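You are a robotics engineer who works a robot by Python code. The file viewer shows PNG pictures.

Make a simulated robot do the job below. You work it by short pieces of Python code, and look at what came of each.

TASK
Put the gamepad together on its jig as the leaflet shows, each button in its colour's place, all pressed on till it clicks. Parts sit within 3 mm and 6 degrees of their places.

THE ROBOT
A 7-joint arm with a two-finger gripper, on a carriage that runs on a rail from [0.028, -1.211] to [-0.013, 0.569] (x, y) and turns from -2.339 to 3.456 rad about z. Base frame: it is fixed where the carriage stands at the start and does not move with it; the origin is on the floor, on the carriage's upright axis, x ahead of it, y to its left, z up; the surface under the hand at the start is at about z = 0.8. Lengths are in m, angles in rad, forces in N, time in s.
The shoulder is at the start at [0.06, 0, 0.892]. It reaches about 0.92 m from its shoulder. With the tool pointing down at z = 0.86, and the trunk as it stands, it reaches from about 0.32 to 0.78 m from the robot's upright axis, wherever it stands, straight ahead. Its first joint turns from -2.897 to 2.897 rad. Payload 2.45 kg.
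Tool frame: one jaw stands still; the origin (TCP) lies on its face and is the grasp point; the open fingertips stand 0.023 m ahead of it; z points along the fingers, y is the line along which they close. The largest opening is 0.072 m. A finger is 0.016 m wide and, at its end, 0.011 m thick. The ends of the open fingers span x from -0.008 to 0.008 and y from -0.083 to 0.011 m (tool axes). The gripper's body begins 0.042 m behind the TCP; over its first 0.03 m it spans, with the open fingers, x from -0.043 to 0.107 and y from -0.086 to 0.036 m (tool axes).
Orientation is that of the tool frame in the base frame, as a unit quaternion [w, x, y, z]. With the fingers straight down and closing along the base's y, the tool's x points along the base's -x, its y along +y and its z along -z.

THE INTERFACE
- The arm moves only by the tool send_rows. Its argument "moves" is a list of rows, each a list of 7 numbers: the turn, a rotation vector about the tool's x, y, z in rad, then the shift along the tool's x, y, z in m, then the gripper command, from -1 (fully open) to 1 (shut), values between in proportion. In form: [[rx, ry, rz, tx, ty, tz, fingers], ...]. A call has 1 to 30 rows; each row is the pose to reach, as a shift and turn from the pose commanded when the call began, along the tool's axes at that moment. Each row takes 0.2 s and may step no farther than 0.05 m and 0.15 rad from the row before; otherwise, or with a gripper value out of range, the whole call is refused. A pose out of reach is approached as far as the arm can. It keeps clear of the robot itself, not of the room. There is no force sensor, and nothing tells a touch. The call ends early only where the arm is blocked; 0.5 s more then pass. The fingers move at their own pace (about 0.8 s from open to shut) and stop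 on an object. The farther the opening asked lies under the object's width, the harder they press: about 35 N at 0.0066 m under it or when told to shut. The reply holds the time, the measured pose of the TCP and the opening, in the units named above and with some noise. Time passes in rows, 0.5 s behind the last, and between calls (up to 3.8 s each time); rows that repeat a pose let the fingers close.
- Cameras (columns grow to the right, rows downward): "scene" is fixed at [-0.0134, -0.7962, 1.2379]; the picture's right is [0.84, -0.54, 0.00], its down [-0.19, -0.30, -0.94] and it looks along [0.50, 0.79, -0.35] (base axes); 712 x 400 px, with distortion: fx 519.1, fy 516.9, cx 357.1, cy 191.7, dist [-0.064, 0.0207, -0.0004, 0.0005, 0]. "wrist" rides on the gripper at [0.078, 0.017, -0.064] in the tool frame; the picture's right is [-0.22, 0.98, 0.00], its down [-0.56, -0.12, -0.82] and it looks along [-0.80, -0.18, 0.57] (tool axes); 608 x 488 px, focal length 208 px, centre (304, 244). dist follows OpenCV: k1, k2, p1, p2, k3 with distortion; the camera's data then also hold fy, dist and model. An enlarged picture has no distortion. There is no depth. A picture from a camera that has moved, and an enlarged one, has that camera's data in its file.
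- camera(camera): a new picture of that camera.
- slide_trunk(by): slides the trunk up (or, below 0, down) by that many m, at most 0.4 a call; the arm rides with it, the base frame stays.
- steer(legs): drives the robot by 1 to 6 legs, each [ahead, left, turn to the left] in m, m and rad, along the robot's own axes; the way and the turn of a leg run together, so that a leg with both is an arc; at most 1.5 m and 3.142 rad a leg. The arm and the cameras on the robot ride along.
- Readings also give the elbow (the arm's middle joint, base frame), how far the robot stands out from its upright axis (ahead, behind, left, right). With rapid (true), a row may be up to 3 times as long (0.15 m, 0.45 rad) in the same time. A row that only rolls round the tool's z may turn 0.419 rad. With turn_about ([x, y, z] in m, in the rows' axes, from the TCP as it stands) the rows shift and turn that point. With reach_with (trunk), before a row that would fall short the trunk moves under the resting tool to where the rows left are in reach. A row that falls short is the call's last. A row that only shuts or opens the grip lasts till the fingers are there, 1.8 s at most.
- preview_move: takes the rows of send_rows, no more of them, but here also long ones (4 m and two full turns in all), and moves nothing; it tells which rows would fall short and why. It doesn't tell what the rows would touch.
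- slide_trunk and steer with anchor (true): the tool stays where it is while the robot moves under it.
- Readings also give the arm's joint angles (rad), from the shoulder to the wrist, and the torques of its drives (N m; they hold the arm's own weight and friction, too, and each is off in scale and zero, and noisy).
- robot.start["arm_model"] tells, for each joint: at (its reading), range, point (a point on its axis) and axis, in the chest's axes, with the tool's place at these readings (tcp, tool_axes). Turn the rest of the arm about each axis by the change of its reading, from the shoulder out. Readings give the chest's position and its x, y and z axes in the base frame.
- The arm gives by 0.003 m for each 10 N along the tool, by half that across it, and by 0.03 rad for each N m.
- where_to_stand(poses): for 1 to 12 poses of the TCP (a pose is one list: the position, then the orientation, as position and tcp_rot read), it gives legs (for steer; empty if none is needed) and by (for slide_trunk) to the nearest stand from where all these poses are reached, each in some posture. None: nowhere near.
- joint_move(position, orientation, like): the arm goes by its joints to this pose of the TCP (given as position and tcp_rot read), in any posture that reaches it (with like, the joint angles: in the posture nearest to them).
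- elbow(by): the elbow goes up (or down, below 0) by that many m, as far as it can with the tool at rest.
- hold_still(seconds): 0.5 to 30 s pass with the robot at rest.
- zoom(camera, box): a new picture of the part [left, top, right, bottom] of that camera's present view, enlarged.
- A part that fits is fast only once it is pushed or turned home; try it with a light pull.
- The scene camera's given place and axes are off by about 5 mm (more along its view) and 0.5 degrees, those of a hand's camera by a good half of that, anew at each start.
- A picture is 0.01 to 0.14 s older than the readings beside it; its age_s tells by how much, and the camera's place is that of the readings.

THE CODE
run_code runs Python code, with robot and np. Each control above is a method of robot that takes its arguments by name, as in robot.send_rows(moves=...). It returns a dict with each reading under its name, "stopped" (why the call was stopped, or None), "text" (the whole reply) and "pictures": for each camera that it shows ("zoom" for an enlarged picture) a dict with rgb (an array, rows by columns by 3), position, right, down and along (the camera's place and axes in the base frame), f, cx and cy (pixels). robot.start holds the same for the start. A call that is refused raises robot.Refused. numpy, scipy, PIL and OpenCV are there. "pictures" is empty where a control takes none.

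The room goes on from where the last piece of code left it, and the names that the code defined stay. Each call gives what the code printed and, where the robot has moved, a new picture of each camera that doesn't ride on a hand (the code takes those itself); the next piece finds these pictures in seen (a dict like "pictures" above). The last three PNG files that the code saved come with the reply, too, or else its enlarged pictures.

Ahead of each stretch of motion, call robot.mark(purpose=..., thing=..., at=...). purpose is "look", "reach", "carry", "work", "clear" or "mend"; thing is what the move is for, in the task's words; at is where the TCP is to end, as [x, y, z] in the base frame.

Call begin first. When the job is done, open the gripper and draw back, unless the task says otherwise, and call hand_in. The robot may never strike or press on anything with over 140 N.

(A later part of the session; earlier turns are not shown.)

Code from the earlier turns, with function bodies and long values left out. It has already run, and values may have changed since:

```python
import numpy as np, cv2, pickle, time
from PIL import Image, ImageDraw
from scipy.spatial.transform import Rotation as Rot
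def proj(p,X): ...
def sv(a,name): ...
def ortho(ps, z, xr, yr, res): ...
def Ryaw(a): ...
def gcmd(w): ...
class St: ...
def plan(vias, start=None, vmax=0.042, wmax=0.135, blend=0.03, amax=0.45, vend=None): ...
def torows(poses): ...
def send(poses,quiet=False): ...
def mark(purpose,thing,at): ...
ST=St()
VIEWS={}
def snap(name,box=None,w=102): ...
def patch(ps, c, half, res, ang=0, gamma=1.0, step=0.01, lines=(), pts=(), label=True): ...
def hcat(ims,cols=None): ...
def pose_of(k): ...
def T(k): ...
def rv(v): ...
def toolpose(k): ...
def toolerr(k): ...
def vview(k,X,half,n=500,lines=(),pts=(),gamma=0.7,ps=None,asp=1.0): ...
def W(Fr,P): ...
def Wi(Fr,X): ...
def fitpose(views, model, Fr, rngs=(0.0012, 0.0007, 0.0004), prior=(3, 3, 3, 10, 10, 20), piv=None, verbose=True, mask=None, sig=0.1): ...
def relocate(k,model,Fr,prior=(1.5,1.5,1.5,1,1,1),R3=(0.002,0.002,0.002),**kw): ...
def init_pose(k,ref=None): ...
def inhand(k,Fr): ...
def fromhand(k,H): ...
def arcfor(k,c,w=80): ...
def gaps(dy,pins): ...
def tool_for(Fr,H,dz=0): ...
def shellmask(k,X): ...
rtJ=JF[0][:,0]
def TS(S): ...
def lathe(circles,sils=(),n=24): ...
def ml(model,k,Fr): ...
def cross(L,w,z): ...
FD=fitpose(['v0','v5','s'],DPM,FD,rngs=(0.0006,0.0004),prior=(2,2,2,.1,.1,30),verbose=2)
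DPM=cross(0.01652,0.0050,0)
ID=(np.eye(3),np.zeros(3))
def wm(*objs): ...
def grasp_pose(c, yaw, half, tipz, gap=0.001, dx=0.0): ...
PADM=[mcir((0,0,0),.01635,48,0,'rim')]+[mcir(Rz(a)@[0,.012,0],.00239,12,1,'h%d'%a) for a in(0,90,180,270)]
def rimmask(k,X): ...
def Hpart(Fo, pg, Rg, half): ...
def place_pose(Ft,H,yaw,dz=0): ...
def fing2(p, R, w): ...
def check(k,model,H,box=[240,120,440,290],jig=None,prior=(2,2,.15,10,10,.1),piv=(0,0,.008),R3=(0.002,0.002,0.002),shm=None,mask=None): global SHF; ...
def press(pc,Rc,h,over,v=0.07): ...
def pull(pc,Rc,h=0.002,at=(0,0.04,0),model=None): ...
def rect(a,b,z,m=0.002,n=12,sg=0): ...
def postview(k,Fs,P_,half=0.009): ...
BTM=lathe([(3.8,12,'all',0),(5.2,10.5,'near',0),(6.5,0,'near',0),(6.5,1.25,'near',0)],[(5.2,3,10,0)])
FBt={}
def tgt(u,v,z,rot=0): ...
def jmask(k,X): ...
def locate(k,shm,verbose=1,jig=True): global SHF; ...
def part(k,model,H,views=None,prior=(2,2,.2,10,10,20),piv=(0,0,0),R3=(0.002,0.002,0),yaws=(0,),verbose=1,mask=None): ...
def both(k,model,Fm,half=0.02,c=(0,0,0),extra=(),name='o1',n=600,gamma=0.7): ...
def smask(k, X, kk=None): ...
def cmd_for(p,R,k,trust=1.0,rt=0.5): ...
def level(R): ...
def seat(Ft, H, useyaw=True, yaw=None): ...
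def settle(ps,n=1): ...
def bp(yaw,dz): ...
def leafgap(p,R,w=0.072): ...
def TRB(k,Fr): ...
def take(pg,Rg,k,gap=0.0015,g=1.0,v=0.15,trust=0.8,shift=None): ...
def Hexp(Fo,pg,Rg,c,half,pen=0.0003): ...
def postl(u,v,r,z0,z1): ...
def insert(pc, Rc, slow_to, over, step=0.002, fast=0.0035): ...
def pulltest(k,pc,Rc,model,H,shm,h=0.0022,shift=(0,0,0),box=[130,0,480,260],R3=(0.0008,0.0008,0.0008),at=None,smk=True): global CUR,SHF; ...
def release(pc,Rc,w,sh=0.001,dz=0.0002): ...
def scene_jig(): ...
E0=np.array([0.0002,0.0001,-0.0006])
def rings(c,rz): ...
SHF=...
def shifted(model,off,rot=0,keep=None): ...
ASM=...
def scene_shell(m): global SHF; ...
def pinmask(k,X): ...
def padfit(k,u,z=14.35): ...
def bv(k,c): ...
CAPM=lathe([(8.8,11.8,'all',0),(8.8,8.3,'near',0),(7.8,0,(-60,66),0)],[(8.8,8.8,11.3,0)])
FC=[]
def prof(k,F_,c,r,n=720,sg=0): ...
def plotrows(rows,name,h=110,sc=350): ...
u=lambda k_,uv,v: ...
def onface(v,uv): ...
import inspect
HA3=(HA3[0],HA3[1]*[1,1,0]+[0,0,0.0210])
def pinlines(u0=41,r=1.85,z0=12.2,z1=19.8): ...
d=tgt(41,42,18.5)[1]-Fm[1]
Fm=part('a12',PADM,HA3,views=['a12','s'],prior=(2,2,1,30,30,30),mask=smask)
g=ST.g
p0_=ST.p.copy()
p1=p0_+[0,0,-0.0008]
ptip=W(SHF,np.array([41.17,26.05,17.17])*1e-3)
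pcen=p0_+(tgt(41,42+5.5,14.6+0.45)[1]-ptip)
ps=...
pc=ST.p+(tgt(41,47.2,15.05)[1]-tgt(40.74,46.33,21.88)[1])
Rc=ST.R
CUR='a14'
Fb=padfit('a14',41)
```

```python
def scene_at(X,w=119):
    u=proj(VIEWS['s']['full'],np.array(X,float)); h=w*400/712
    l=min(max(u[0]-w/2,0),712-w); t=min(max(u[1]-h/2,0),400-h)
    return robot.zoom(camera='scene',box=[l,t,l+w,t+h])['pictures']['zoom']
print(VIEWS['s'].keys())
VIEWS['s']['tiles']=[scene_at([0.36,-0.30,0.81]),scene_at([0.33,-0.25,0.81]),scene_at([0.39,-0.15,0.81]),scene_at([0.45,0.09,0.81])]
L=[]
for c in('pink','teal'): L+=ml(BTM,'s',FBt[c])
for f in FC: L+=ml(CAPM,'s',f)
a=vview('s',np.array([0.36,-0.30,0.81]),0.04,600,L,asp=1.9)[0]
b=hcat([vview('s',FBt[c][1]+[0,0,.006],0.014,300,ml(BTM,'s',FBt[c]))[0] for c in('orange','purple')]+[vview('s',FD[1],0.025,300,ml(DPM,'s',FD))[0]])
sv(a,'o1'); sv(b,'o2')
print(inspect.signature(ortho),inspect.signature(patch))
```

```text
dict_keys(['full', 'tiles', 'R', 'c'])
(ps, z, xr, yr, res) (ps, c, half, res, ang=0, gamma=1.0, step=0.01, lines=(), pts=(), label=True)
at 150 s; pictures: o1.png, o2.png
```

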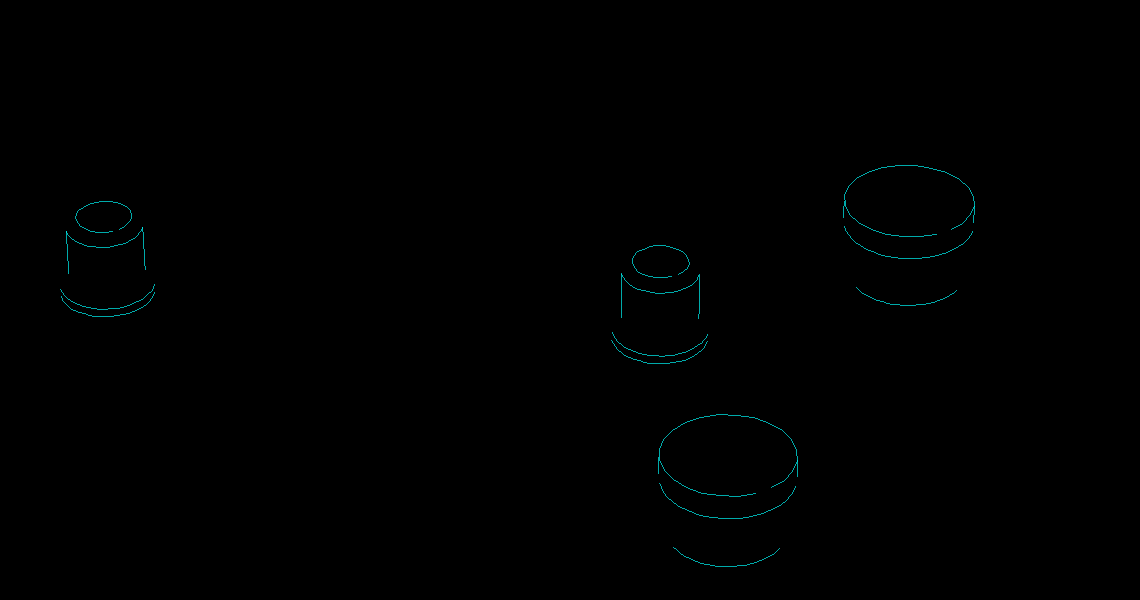

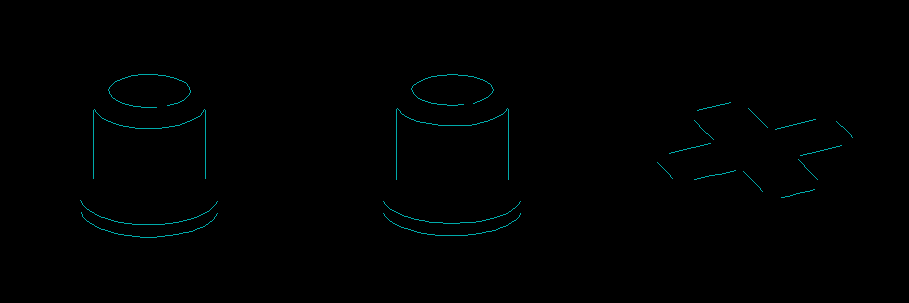

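```python
f_=VIEWS['s']['full']; print({k:v for k,v in f_.items() if k!='rgb'}); print(proj(f_,np.array([0.36,-0.30,0.81])))
s_=open('lib4.py').read(); i=s_.find('def pose_of'); print(s_[i:i+900]) if i>=0 else None
import re
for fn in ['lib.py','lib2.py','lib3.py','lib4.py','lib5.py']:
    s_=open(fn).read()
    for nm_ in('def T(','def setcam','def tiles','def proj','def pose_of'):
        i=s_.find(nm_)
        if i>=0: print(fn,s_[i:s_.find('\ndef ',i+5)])
```

```text
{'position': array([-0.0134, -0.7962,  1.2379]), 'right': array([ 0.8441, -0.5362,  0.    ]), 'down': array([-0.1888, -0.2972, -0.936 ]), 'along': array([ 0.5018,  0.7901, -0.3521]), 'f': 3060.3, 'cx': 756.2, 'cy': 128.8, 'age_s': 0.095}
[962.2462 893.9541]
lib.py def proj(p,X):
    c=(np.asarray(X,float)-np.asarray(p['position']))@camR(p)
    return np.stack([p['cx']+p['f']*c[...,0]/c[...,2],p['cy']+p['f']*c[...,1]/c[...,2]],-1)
at 150 s; pictures: none, as the robot has not moved
```

```python
SC0=dict(f_); SC0.update(f=517.,cx=357.1,cy=191.7)
def scene_at(X,w=119):
    u=proj(SC0,np.array(X,float)); h=w*400/712
    l=min(max(u[0]-w/2,0),712-w); t=min(max(u[1]-h/2,0),400-h)
    return robot.zoom(camera='scene',box=[l,t,l+w,t+h])['pictures']['zoom']
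VIEWS['s']['tiles']=[scene_at([0.38,-0.32,0.81]),scene_at([0.33,-0.25,0.81]),scene_at([0.39,-0.15,0.81]),scene_at([0.45,0.09,0.81])]
a=vview('s',np.array([0.36,-0.30,0.81]),0.04,600,L,asp=1.9)[0]
b=hcat([vview('s',FBt[c][1]+[0,0,.006],0.014,300,ml(BTM,'s',FBt[c]))[0] for c in('orange','purple')]+[vview('s',FD[1],0.025,300,ml(DPM,'s',FD))[0]])
sv(a,'o1'); sv(b,'o2')
im=patch(T('s'),np.array([0.36,-0.30,0.813]),0.07,0.0002); print(type(im)); sv(im if isinstance(im,np.ndarray) else im[0],'o3')
```

```text
<class 'numpy.ndarray'>
at 150 s; pictures: o1.png, o2.png, o3.png
```

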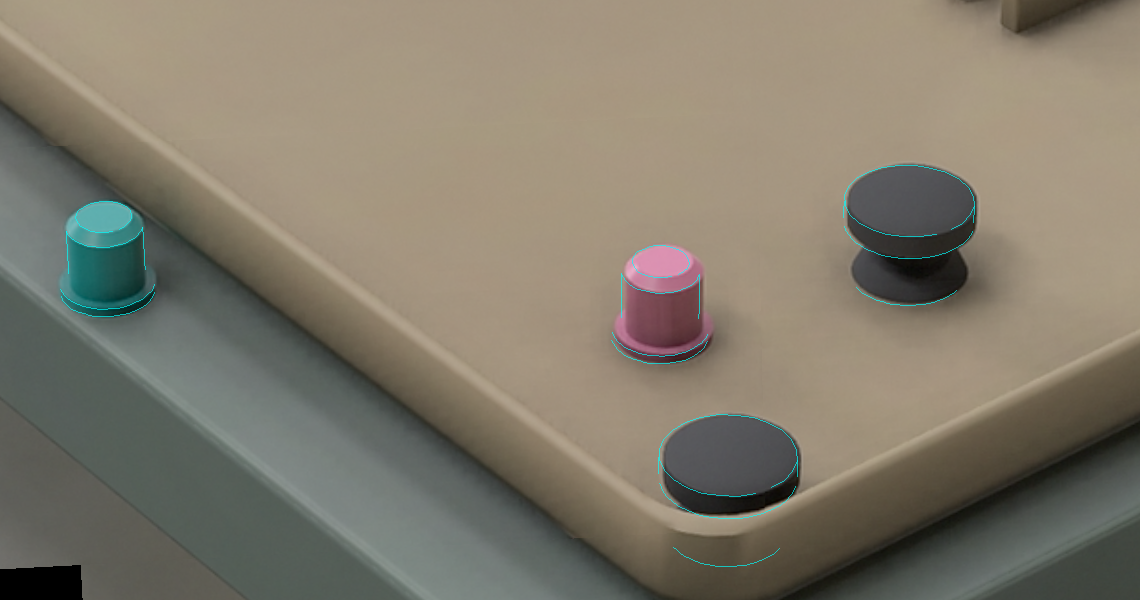

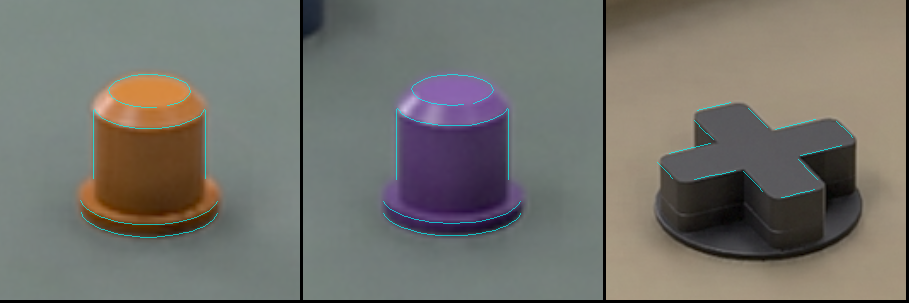

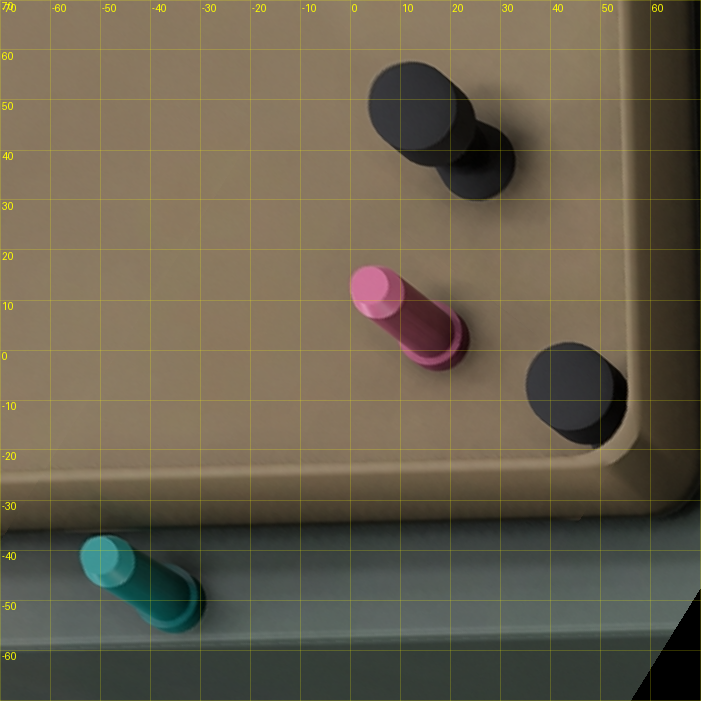

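```python
def q7(): return np.round(ST.last['joint angles'],2) if 'joint angles' in ST.last else [k for k in ST.last]
def travel(pe,Re,g,ztop=0.885,pre=(),vend=0.35,lift=None,drop=0.025):
    # flowing path: up, across, down to the hover pose
    s=pre[-1] if len(pre) else (ST.p,ST.R,ST.g)
    d=pe-s[0]; d[2]=0; L_=np.linalg.norm(d); e=d/L_
    dr=Rot.from_matrix(Re@s[1].T).as_rotvec()
    a=s[0].copy(); a[2]=max(ztop,a[2]+0.004); b=pe.copy(); b[2]=max(ztop,pe[2]+0.004)
    vias=[(a,rv(dr*0.0)@s[1],s[2] if lift is None else lift,0.8),(b,Re,g),(pe,Re,g,vend)]
    return list(pre)+settle(plan(vias,start=s,blend=drop))
def run(ps,purpose,thing,at=None):
    qs=ps if len(ps)<=30 else ps[1::2]+[ps[-1]]
    r=robot.preview_move(moves=torows(qs))
    if 'every row' not in r['text']: print(r['text']); raise RuntimeError('not in reach')
    mark(purpose,thing,ps[-1][0] if at is None else at); return send(ps)
BT=0.0055
def btn_grasp(c,yaw,dx): return grasp_pose(FBt[c][1],yaw,0.0052,FBt[c][1][2]+BT,gap=0.002,dx=dx)
pg,Rg=btn_grasp('pink',110,-0.0012)
ps=travel(pg-E0+[0,0,0.012],Rg,gcmd(0.017),ztop=0.88)
run(ps,'reach','pink button',pg); print(q7())
snap('b1',[100,60,460,300]); init_pose('b1')
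relocate('b1',wm((BTM,FBt['pink']),(CAPM,FC[0]),(CAPM,FC[1])),ID,prior=(1,1,.7,1,1,1)); print(toolerr('b1'))
sv(vview('b1',FBt['pink'][1],0.045,900,ml(BTM,'b1',FBt['pink'])+ml(CAPM,'b1',FC[0])+ml(CAPM,'b1',FC[1]),asp=1.5)[0],'o1')
```

```text
t 154.5 rows 20 cmd [ 0.3641 -0.3102  0.8446] err mm [ 0.3 -1.5 -0.9] mrad [-3.3  2.3  0.8] w 0.017 tq [-0.05, -19.89, 2.68, -5.18, 0.13, -0.11, -0.02]
[ 1.26  0.48  0.61  2.03 -0.63  0.87 -2.56]
b1 cam in cmd tool: [ 78.97  17.66 -62.78] rot [-1.91  1.83 -0.78] age 0.092
coarse score 0.86 [-0.8 -0.4 -0.6] 0
d [ 0.04 -0.02  0.06  0.08 -0.11  0.23] sd [0.12 0.12 0.14 0.96 0.95 0.79] n 255 inl 0.92
(array([ 0.4015, -0.6362, -0.9364]), array([-2.4569,  1.2712,  0.5476]))
at 155 s; pictures: scene, o1.png
```

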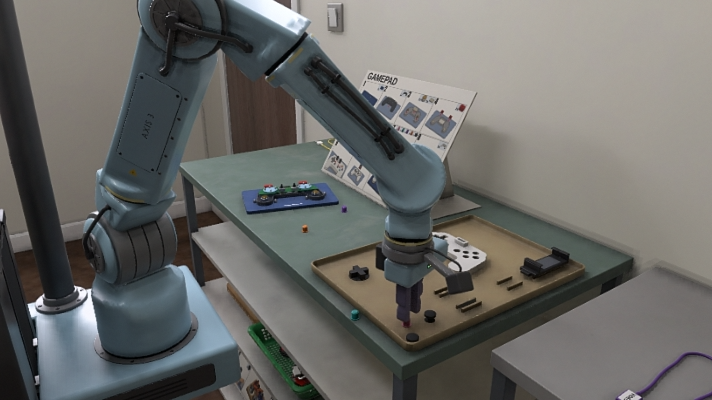

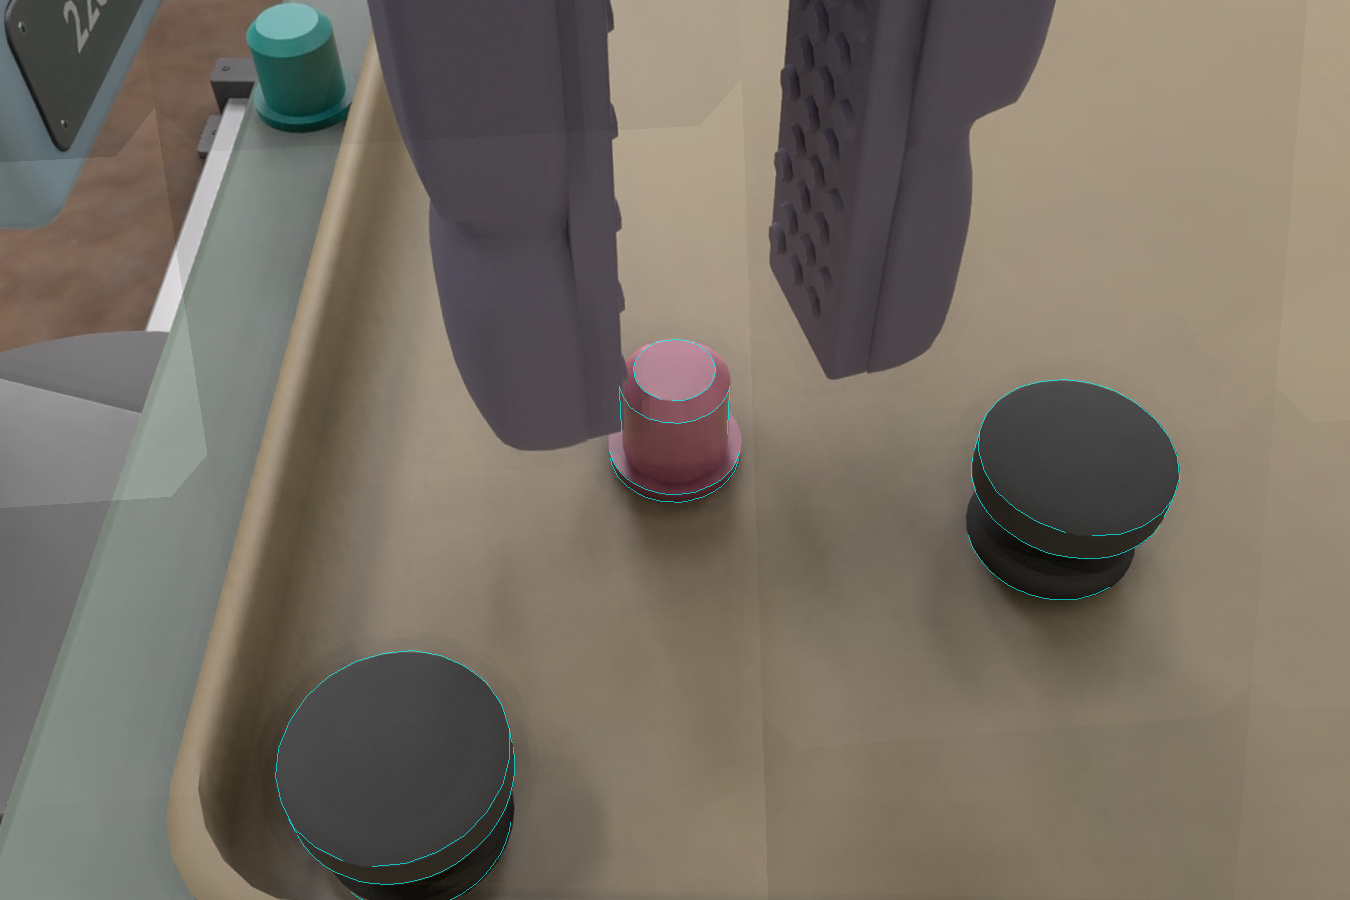

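```python
def btn_carry(c,pg,Rg,kv,uv,yaw,kn,ztop=0.885):
    mark('reach',c+' button',pg)
    take(pg,Rg,kv,gap=0.002,shift=0.0012)
    print('width',ST.last['grip_width'])
    assert 0.007<ST.last['grip_width']<0.012
    H=Hexp(FBt[c],pg,Rg,FBt[c][1],0.0052)
    scene_shell(ASM)
    R=Ryaw(yaw); pc=tgt(*uv,22.8)[1]-R@H[1]-E0
    run(travel(pc,R,1.0,ztop=ztop,vend=0.3),'carry',c+' button'); print(q7())
    return H
def btn_look(k,H):
    global CUR
    snap(k,[130,0,480,260]); CUR=k; locate(k,ASM,0)
    Fm=part(k,BTM,H,views=[k,'s'],prior=(2,2,1,20,20,.1),piv=(0,0,.008),R3=(0.0016,0.0016,0.001),mask=smask)
    both(k,BTM,Fm,0.018,c=(0,0,0.002),extra=pinlines(z1=19.2),n=700)
    return Fm
HB=btn_carry('pink',pg,Rg,'b1',(29,42),164.7,'b2')
Fm=btn_look('b2',HB)
```

```text
t 155.9 rows 4 cmd [ 0.365  -0.3092  0.8329] err mm [ 0.8 -1.7  0.2] mrad [-1.6  1.1  1.3] w 0.0086 tq [0.13, -20.38, 2.59, -4.9, 0.1, -0.05, -0.01]
width 0.0086
coarse score 0.89 [-0.2  0.   0. ] 0
shell [-0.2689  0.3174  0.5585] 74.66148917730486
t 160.0 rows 20 cmd [0.4749 0.253  0.8599] err mm [-0.5 -2.3 -0.1] mrad [ 0.   0.  -1.8] w 0.0086 tq [0.47, -22.5, 4.97, -5.14, 0.07, -0.18, 0.01]
[ 0.06  0.63  0.86  1.84 -0.88  1.11 -2.11]
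b2 cam in cmd tool: [ 79.66  17.31 -63.47] rot [ 2.14 -1.87  1.25] age 0.096
coarse score 0.79 [ 0.8 -0.2 -0.6] 0
coarse score 0.86 [0. 0. 0.] 0
err (array([ 0.5684, -0.0295,  0.0701]), array([ 2.2087,  2.4974, -0.9756])) shell [-0.2592  0.3253  0.5617] 74.66
coarse score 0.78 [ 1.2 -0.2  1. ] 0
d [ 0.2  -0.06  0.1  -3.83  5.58 -0.  ] sd [ 0.19  0.11  0.17 14.75 13.85  0.1 ] n 59 inl 0.86
part in shell [30.482  41.2677 24.5708] yaw -20.02 tilt [9.6 0.4] in hand [-0.0223 -4.1628 27.402 ] was [-1.2 -4.9 28.5] tip [30.5162 37.0992 28.9673]
at 160 s; pictures: scene, o1.png
```

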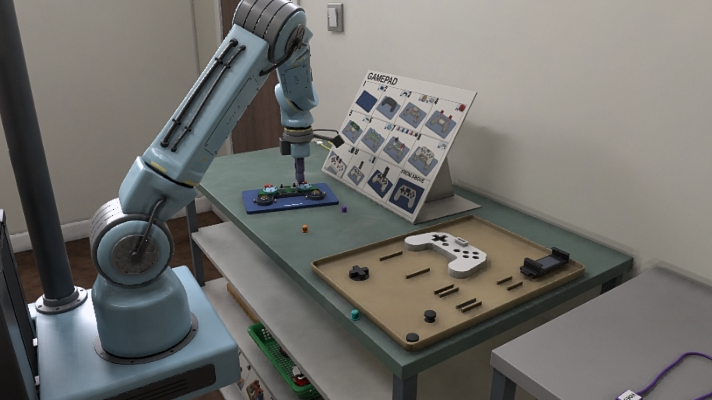

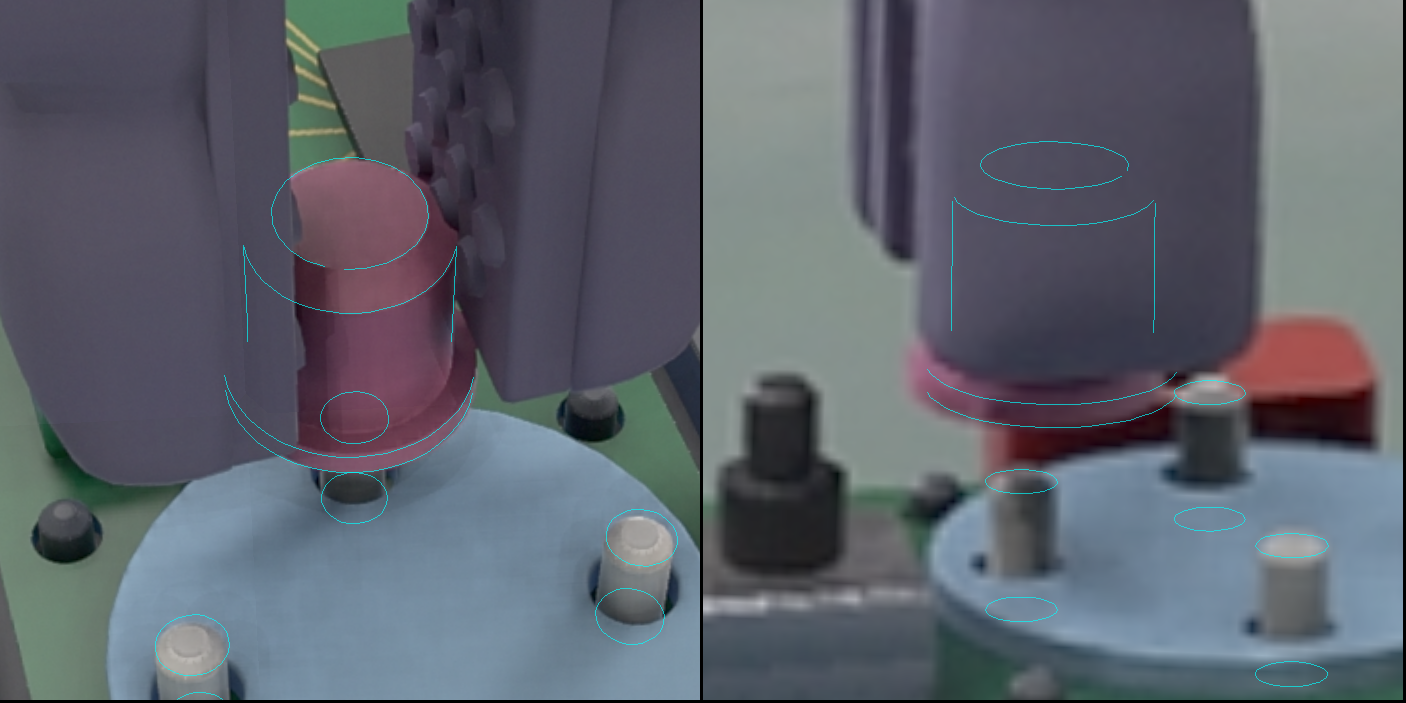

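```python
sv(hcat([vview(q,W(Fm,(0,0,0.003)),0.011,900,gamma=0.6)[0] for q in('b2','s')]),'o1')
for e in BTM('b2',Fm): print(e[3],e[2],len(e[0]),np.round(e[0].mean(0)*1e3,2))
```

```text
c3.8_12.0 0 24 [-0.  0. 12.]
c5.2_10.5 0 24 [ 3.56  0.19 10.5 ]
c6.5_0.0 0 24 [4.45 0.24 0.  ]
c6.5_1.2 0 24 [4.45 0.24 1.25]
s5.2_-1 0 6 [ 0.65 -5.16  6.5 ]
s5.2_1 0 6 [0.02 5.2  6.5 ]
at 160 s; pictures: o1.png
```

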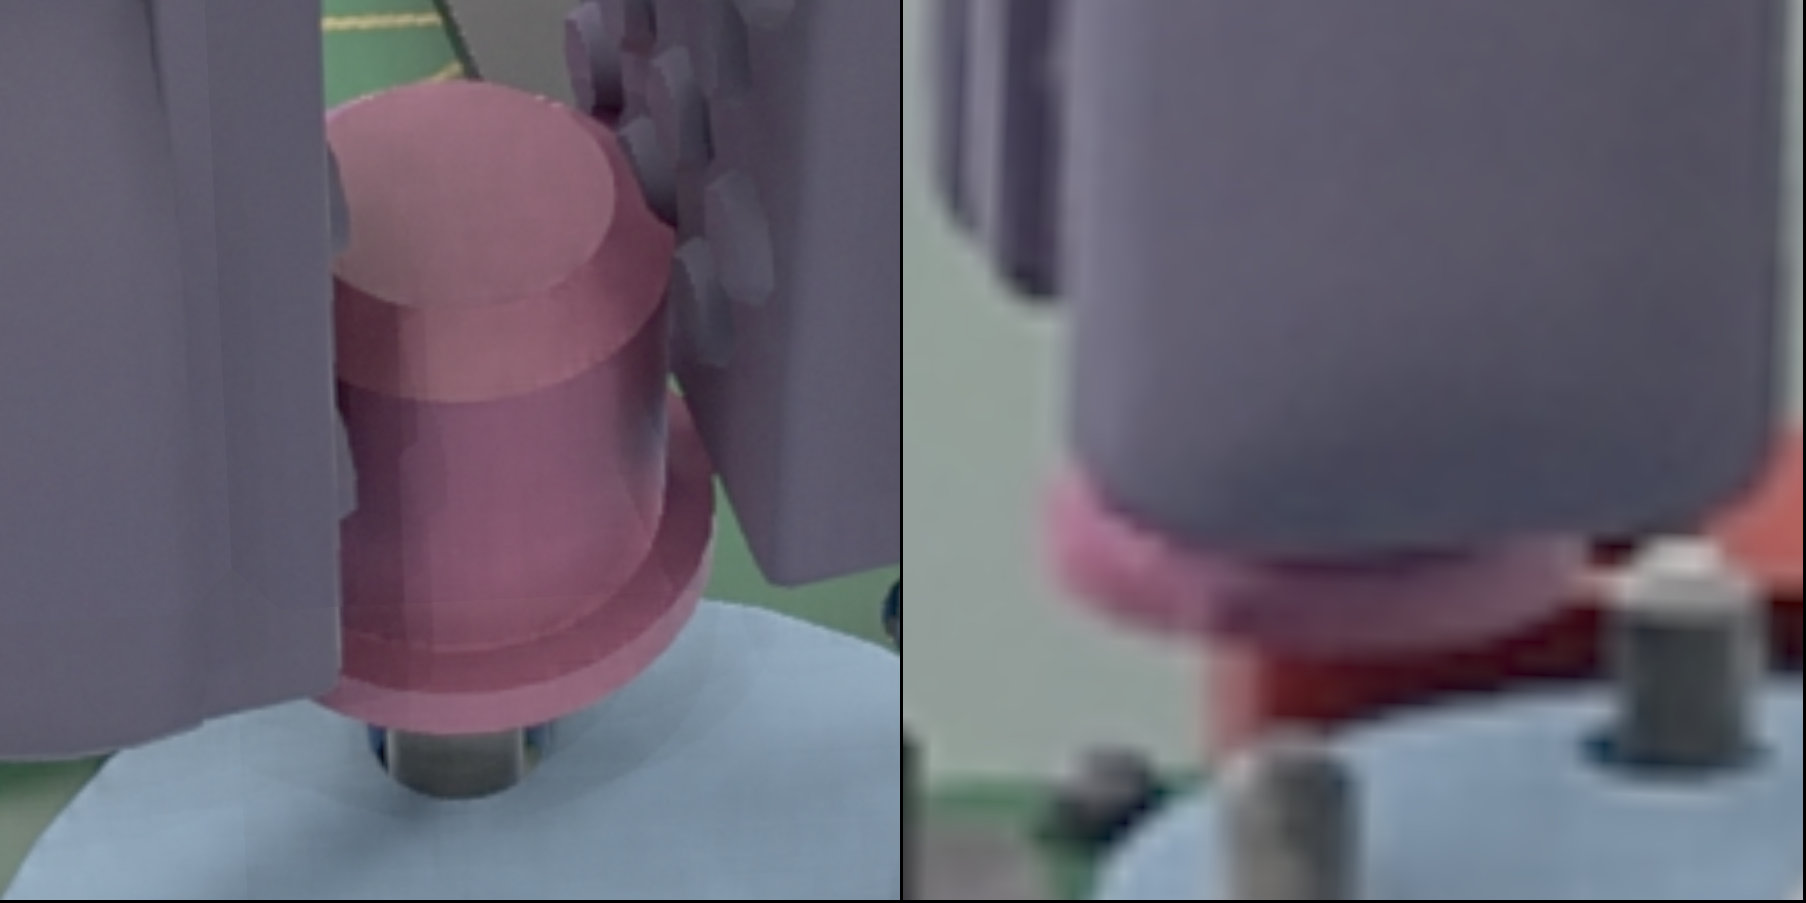

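```python
def BT2(k,Fr):
    if k=='s': return lathe([(6.5,0,(-88,88),[-1,1,0]),(6.5,1.25,(-100,-80),[-1,1,0])],n=24)(k,Fr)
    return BTM(k,Fr)
def inmask(k,X):
    # hide what the fingers cover, in the scene and in the wrist camera
    kk=CUR; p,R=toolpose(kk); w=VIEWS[kk]['last']['grip_width']; c=(pose_of(k)[1]-p)@R; Y=(X-p)@R; d=Y-c; ok=np.ones(len(X),bool)
    for lo,hi in (((-.0084,0.0005,-.06),(.0084,.0095,.0230)),((-.0084,-w-.0095,-.06),(.0084,-w-.0005,.0230))):
        t0=(np.array(lo)-c)/d; t1=(np.array(hi)-c)/d; a=np.minimum(t0,t1).max(1); b=np.maximum(t0,t1).min(1)
        ok&=~((a<b)&(a<1)&(b>0))
    return ok
cw=pose_of('b2')[1]; ims=[]
for dd in (0,0.0015):
    e=W(Fm,(0,0,.006))-cw; e/=np.linalg.norm(e); F_=(Fm[0],Fm[1]+e*dd)
    F_=fitpose(['b2'],BTM,F_,rngs=(0.0004,0.0003),prior=(.3,.3,.01,100,100,.1),piv=(0,0,.006),mask=inmask,verbose=2)
    print(Wi(SHF,F_[1])*1e3,np.round(SHF[0].T@F_[0][:,2]*1e3,1),inhand('b2',F_)[1]*1e3)
    ims+=[vview(q,W(Fm,(0,0,0.003)),0.011,480,ml(BTM,q,F_),gamma=0.6)[0] for q in('b2','s')]
sv(hcat(ims),'o1')
```

```text
d [-0.02 -0.01 -0.   -1.28  4.52  0.  ] sd [ 0.12  0.12  0.01 23.19 19.44  0.1 ] n 51 inl 0.84
   b2 c3.8_12.0 15 / 15 med -0.02 inl 1.00
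   b2 c5.2_10.5 12 / 12 med 0.01 inl 1.00
   b2 c6.5_0.0 12 / 12 med 0.02 inl 1.00
   b2 c6.5_1.2 12 / 12 med -0.14 inl 0.33
[30.4335 41.2704 24.5714] [ 14.3   0.  999.9] [-0.0708 -4.1654 27.4017]
d [ 0.02  0.06 -0.    1.41 -2.53  0.  ] sd [ 0.13  0.13  0.01 23.9  20.78  0.1 ] n 50 inl 0.96
   b2 c3.8_12.0 15 / 15 med -0.00 inl 1.00
   b2 c5.2_10.5 11 / 11 med 0.02 inl 1.00
   b2 c6.5_0.0 12 / 12 med 0.06 inl 1.00
   b2 c6.5_1.2 12 / 12 med -0.10 inl 0.83
[29.5551 41.604  23.4759] [   6.7   -0.1 1000. ] [-0.946  -4.4973 28.5003]
at 160 s; pictures: o1.png
```

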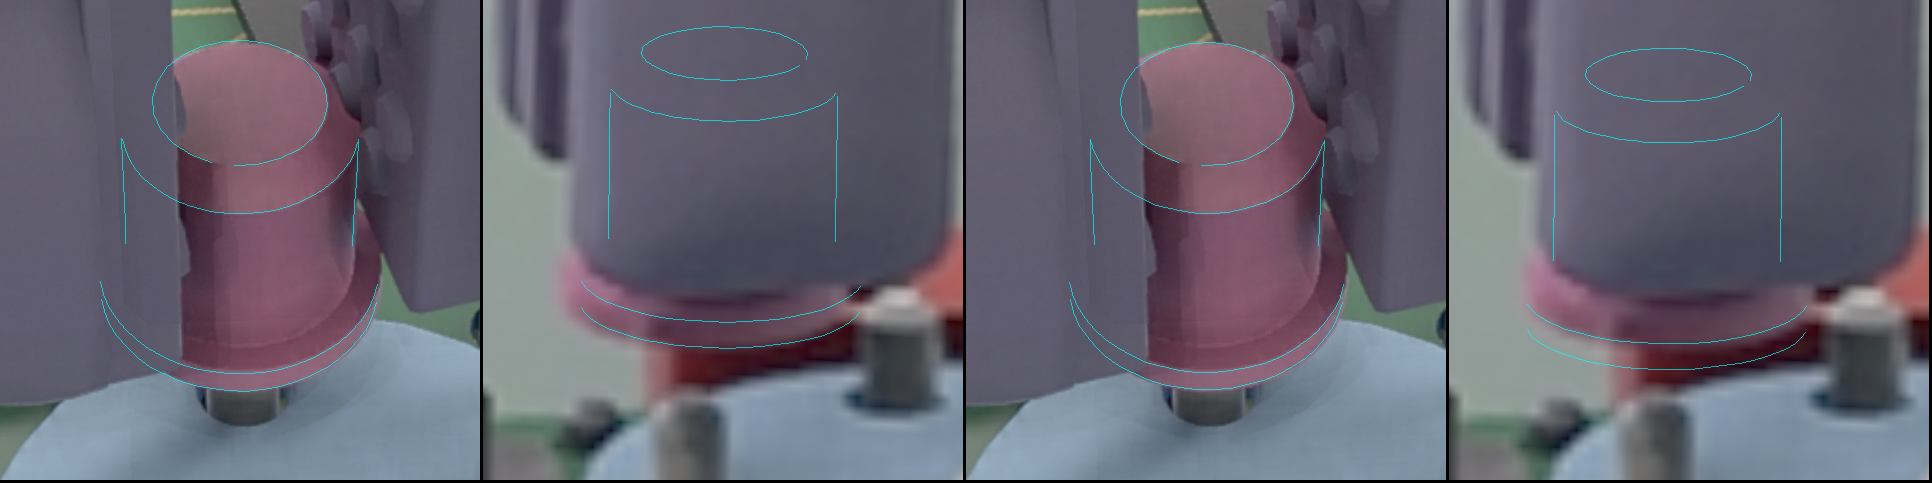

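```python
im,v=vview('s',W(Fm,(0,0,0.003)),0.011,640,gamma=1.0)
Y=im.astype(float)@[.299,.587,.114]; Cr=im[...,0]-Y
def ov(a,Fs_):
    I=Image.fromarray(np.clip(a,0,255).astype(np.uint8)).convert('RGB'); D=ImageDraw.Draw(I,'RGBA')
    for F1,col in Fs_:
        for Ln in ml(BTM,'s',F1)[2:4]: D.line([tuple(u-0.5) for u in proj(v,np.array(Ln))],fill=col)
    return np.array(I)
hy=[(Fm,(0,255,255,150)),(F_,(255,255,0,150))]
sv(hcat([ov((Y-30)*1.8,[]),ov((Y-30)*1.8,hy),ov(Cr*3+100,hy)]),'o1')
```

```text
at 160 s; pictures: o1.png
```

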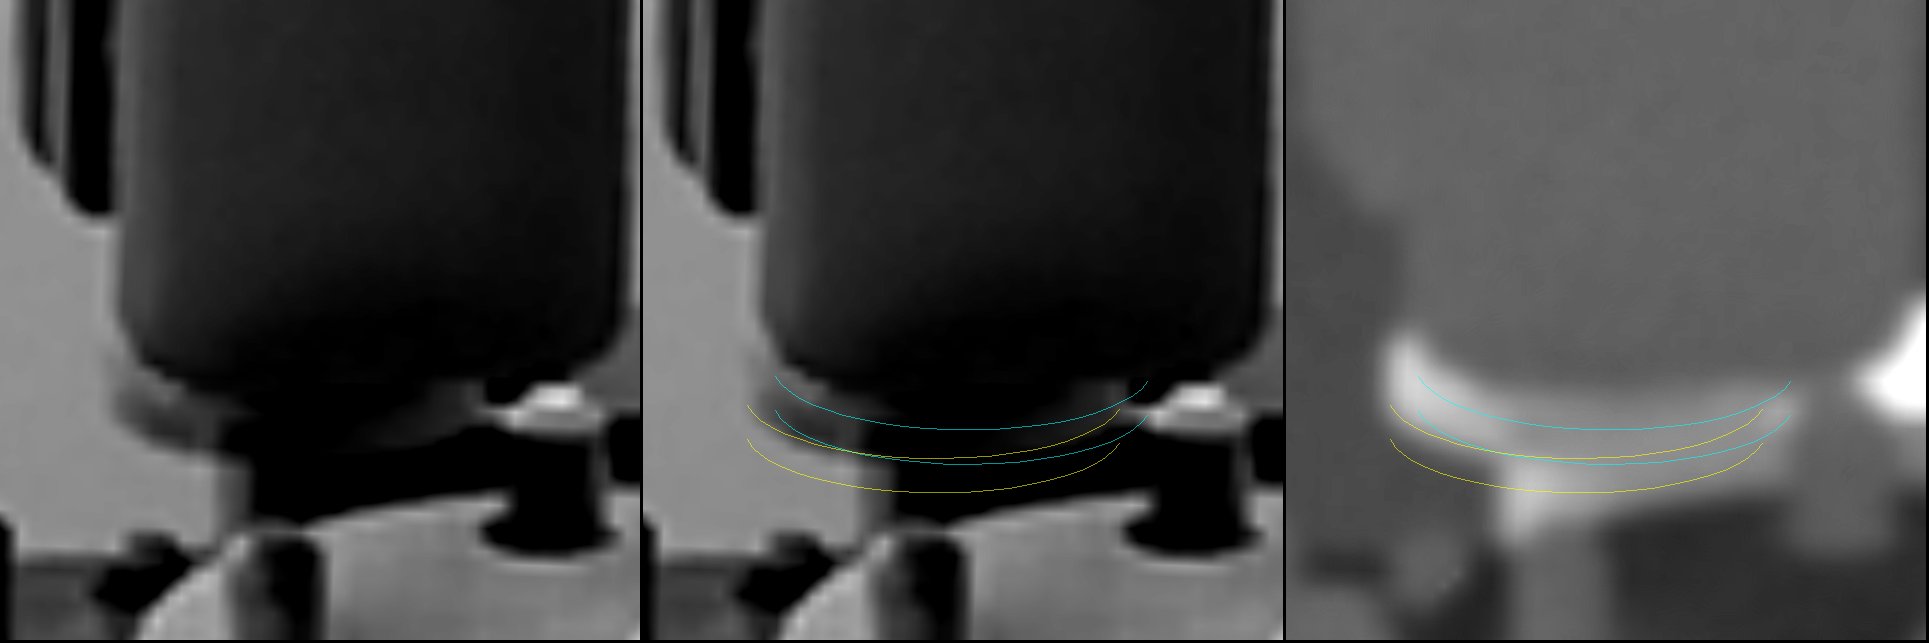

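```python
old_s=VIEWS['s']['tiles']
snap('b3',[130,0,480,260]); CUR='b3'; locate('b3',ASM,1)
F3_=fromhand('b3',inhand('b2',F_))
F3_=fitpose(['b3'],BTM,F3_,rngs=(0.0006,0.0004,0.0003),prior=(1,1,.01,100,100,.1),piv=(0,0,.006),mask=inmask,verbose=1)
print(Wi(SHF,F3_[1])*1e3,np.round(SHF[0].T@F3_[0][:,2]*1e3,1),inhand('b3',F3_)[1]*1e3)
p,R=toolpose('b3')
def fingl(p,R,w):
    return [p+np.array(L)*1e-3@R.T for L in ([[-8,0,5],[-8,0,23],[8,0,23],[8,0,5]],[[-8,-w,5],[-8,-w,23],[8,-w,23],[8,-w,5]])]
def ringl(u,v,r,z):
    t=np.linspace(0,2*np.pi,30); return W(SHF,np.c_[u+r*np.cos(t),v+r*np.sin(t),z+0*t]*1e-3)
ex=pinlines(z0=14.65,z1=19.5)+fingl(p,R,8.6)+[ringl(41,42,16.35,14.65),ringl(15,32.9,1.9,28.5),ringl(15,32.9,3.2,23.5)]
sv(hcat([vview(q,tgt(32,42,22)[1],0.022,900,ml(BTM,q,F3_)+ex,gamma=0.6)[0] for q in('b3','s')]),'o1')
```

```text
b3 cam in cmd tool: [ 79.66  17.31 -63.47] rot [ 2.14 -1.87  1.25] age 0.096
coarse score 0.79 [ 0.8 -0.2 -0.6] 0
d [-0.1   0.   -0.08 -0.04 -0.24 -0.07] sd [0.14 0.14 0.11 0.78 0.7  0.63] n 88 inl 0.98
coarse score 0.86 [0. 0. 0.] 0
d [-0.    0.    0.    0.01  0.   -0.01] sd [0.03 0.03 0.02 0.1  0.1  0.56] n 904 inl 0.79
d [ 0.09 -0.02  0.13  0.12 -0.04  0.04] sd [0.06 0.07 0.08 0.47 0.39 0.39] n 427 inl 0.84
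err (array([ 0.5721, -0.0217,  0.0706]), array([ 2.1347,  2.5544, -0.973 ])) shell [-0.2619  0.3299  0.5662] 74.66
d [ 0.01  0.03  0.    4.08 -1.    0.  ] sd [ 0.14  0.15  0.01 25.92 22.18  0.1 ] n 48 inl 0.90
[29.5912 41.6566 23.4708] [   4.4   -3.5 1000. ] [-0.9127 -4.5479 28.5004]
at 160 s; pictures: o1.png
```

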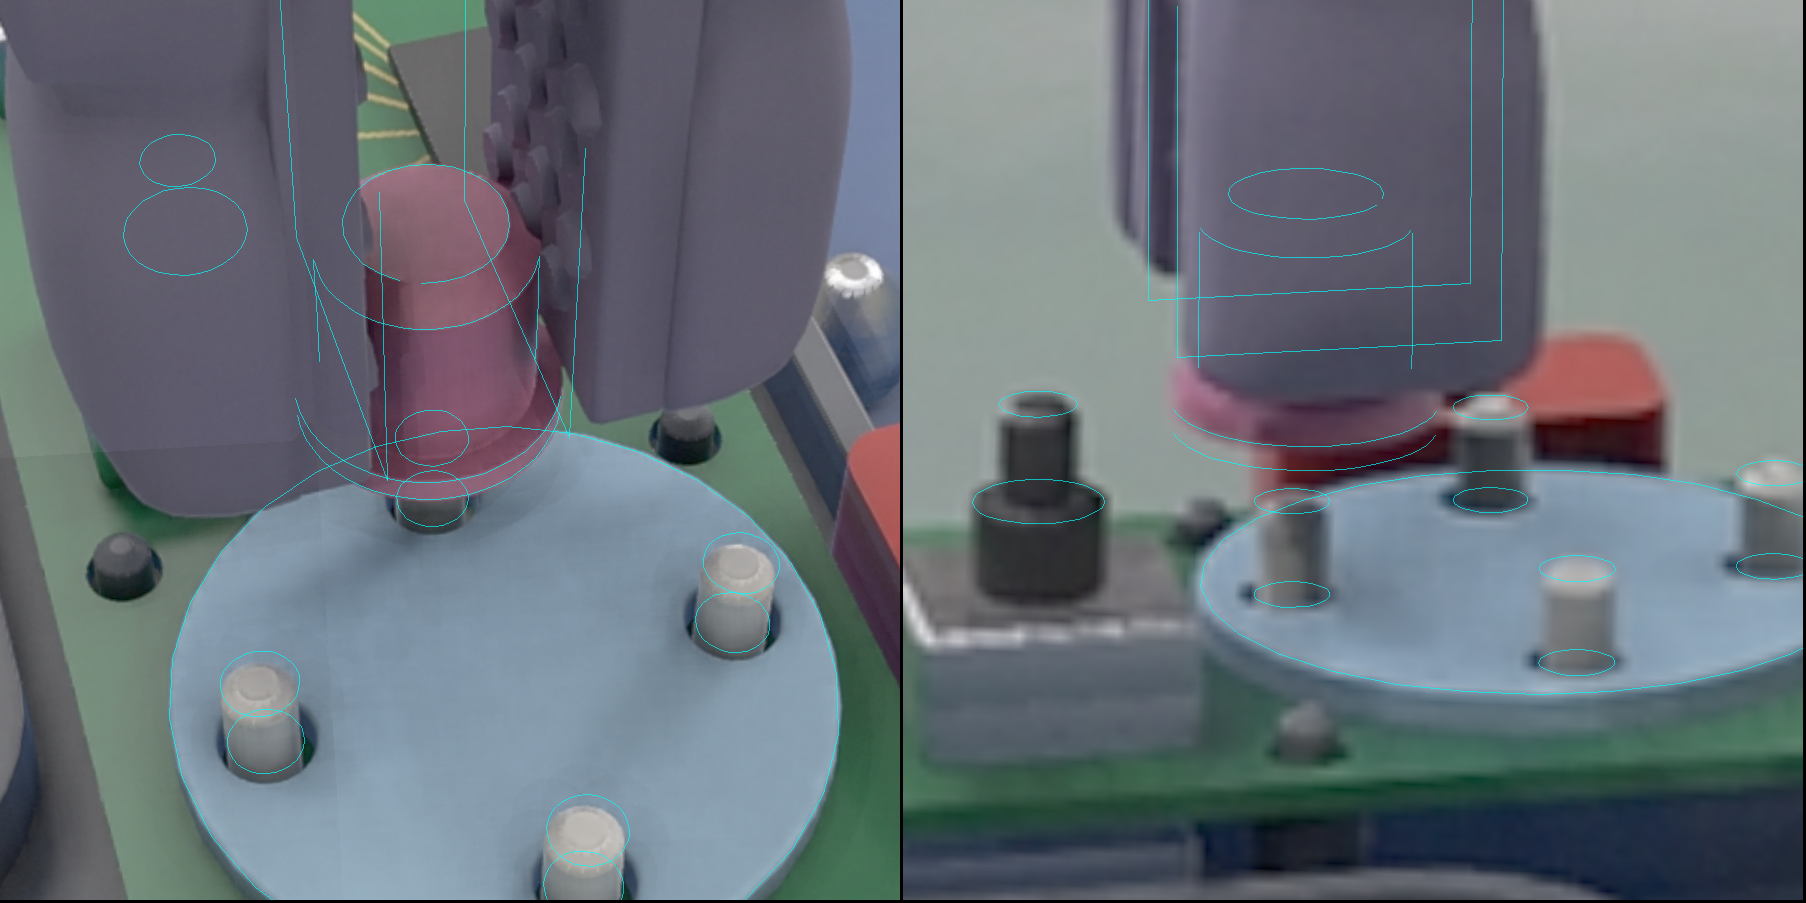

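```python
pc=ST.p+(tgt(29,42,14.65)[1]-tgt(29.7,41.55,23.7)[1]); Rc=ST.R
mark('carry','pink button',pc)
send([(pc+[0,0,z],Rc,1.0) for z in (0.0078,0.0062,0.0048,0.0034,0.002,0.002)])
HB=(inhand('b3',F3_)[0],np.array([-0.0008,-0.0045,0.0283]))
snap('b4',[130,0,480,260]); CUR='b4'; locate('b4',ASM,0)
F4=fitpose(['b4'],BTM,fromhand('b4',HB),rngs=(0.0008,0.0004,0.0003),prior=(1,1,.01,100,100,.1),piv=(0,0,.006),mask=inmask,verbose=1)
print(Wi(SHF,F4[1])*1e3,np.round(SHF[0].T@F4[0][:,2]*1e3,1),inhand('b4',F4)[1]*1e3)
sv(hcat([vview(q,tgt(32,42,18)[1],0.018,900,ml(BTM,q,F4),gamma=0.6)[0] for q in('b4','s')]),'o1')
```

```text
t 161.3 rows 6 cmd [0.4744 0.2536 0.8529] err mm [ 0.  -1.5  0.1] mrad [ 2.  -0.3 -1.8] w 0.0086 tq [0.49, -20.58, 4.33, -5.26, 0.01, -0.03, -0.06]
b4 cam in cmd tool: [ 80.73  18.39 -63.82] rot [ 3.36 -1.27  2.63] age 0.098
coarse score 0.70 [ 1.6 -1.  -0.2] 0
coarse score 0.81 [0. 0. 0.] 0
err (array([ 0.6196, -0.3208,  0.0785]), array([ 3.431 ,  1.4484, -1.621 ])) shell [-0.3328  0.3429  0.5694] 74.67
d [ 0.05 -0.02  0.   -3.12  0.99 -0.  ] sd [ 0.14  0.14  0.01 25.55 21.58  0.1 ] n 50 inl 0.90
[29.2532 41.7592 16.6309] [   5.7   -2.4 1000. ] [-0.7722 -4.4455 28.3001]
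at 161 s; pictures: scene, o1.png
```

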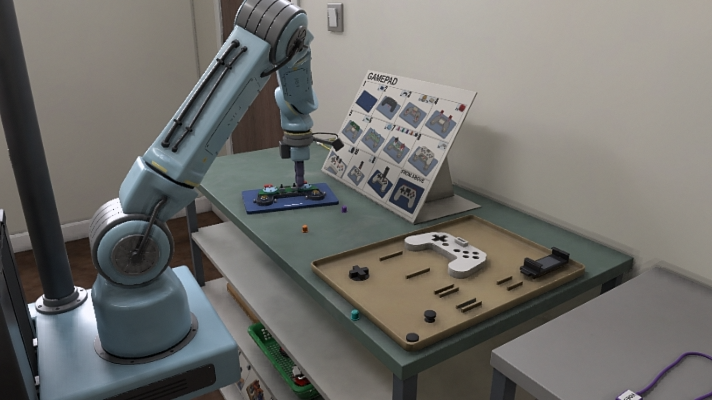

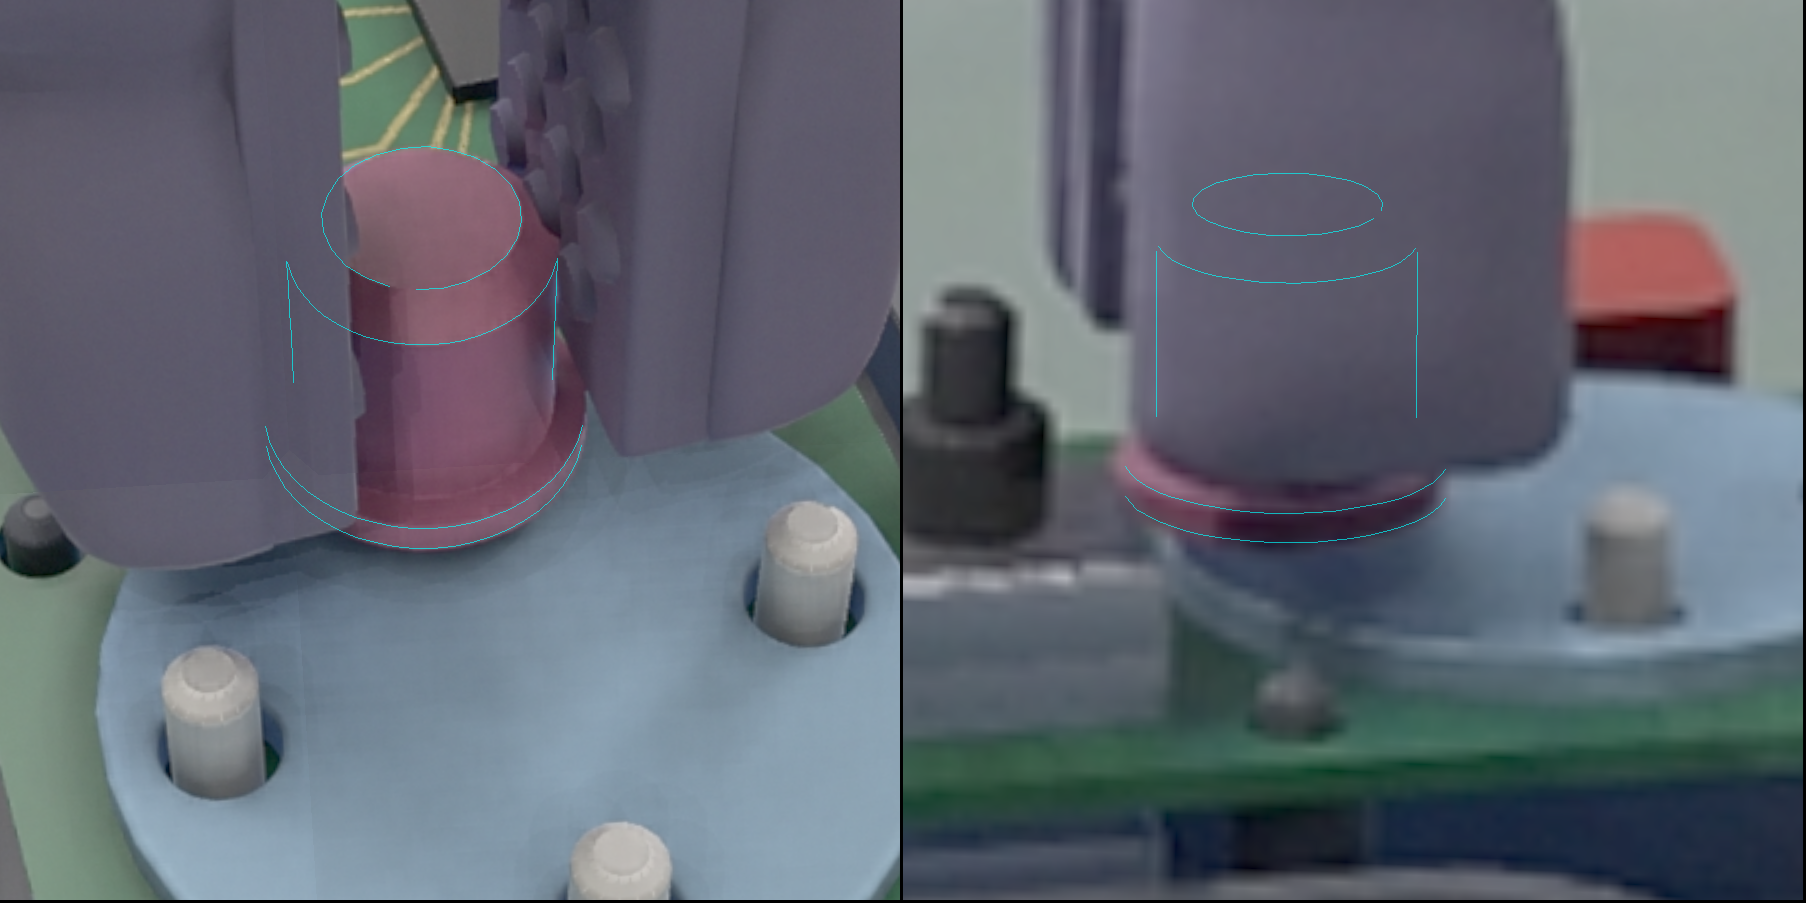

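```python
pc=ST.p+(tgt(29,42,14.65)[1]-tgt(29.1,41.8,16.63)[1]); Rc=ST.R
mark('work','pink button',pc)
insert(pc,Rc,0.0005,0.0075)
HB=(HB[0],np.array([-0.0009,-0.0045,0.0283]))
Fm,p1=pulltest('b5',pc,Rc,BTM,HB,ASM,h=0.0022,shift=0.0002*rtJ)
both('b5',BTM,Fm,0.02,n=700)
```

```text
t 162.6 rows 6 cmd [0.4743 0.2539 0.8434] err mm [ 0.8 -1.3  7.6] mrad [ 5.7 -2.8 -1.8] w 0.0086 tq [-0.85, -13.04, 2.34, -1.5, 0.17, -0.41, -0.02]
t 163.5 rows 4 cmd [0.4745 0.2538 0.8531] err mm [-0.  -1.7 -1. ] mrad [ 2.2  1.7 -3.7] w 0.0086 tq [0.24, -22.59, 4.97, -5.58, 0.05, -0.17, -0.01]
b5 cam in cmd tool: [ 80.54  18.61 -63.1 ] rot [ 2.97 -1.24  2.91] age 0.1
coarse score 0.71 [ 1.8 -1.2  0.4] 0
coarse score 0.70 [-0.2  0.   0.2] 0
coarse score 0.87 [ 0.4 -0.   0.2] 0
part in shell [29.2136 41.8968 15.0824] yaw -20.02 tilt [5.3 1. ] in hand [-0.779  -4.4857 28.358 ] was [-0.9 -4.5 28.3] tip [30.0143 37.4297 20.4527]
shell now [-0.3405  0.2977  0.7128] 74.57 rose at the part 0.50
at 164 s; pictures: scene, o1.png
```

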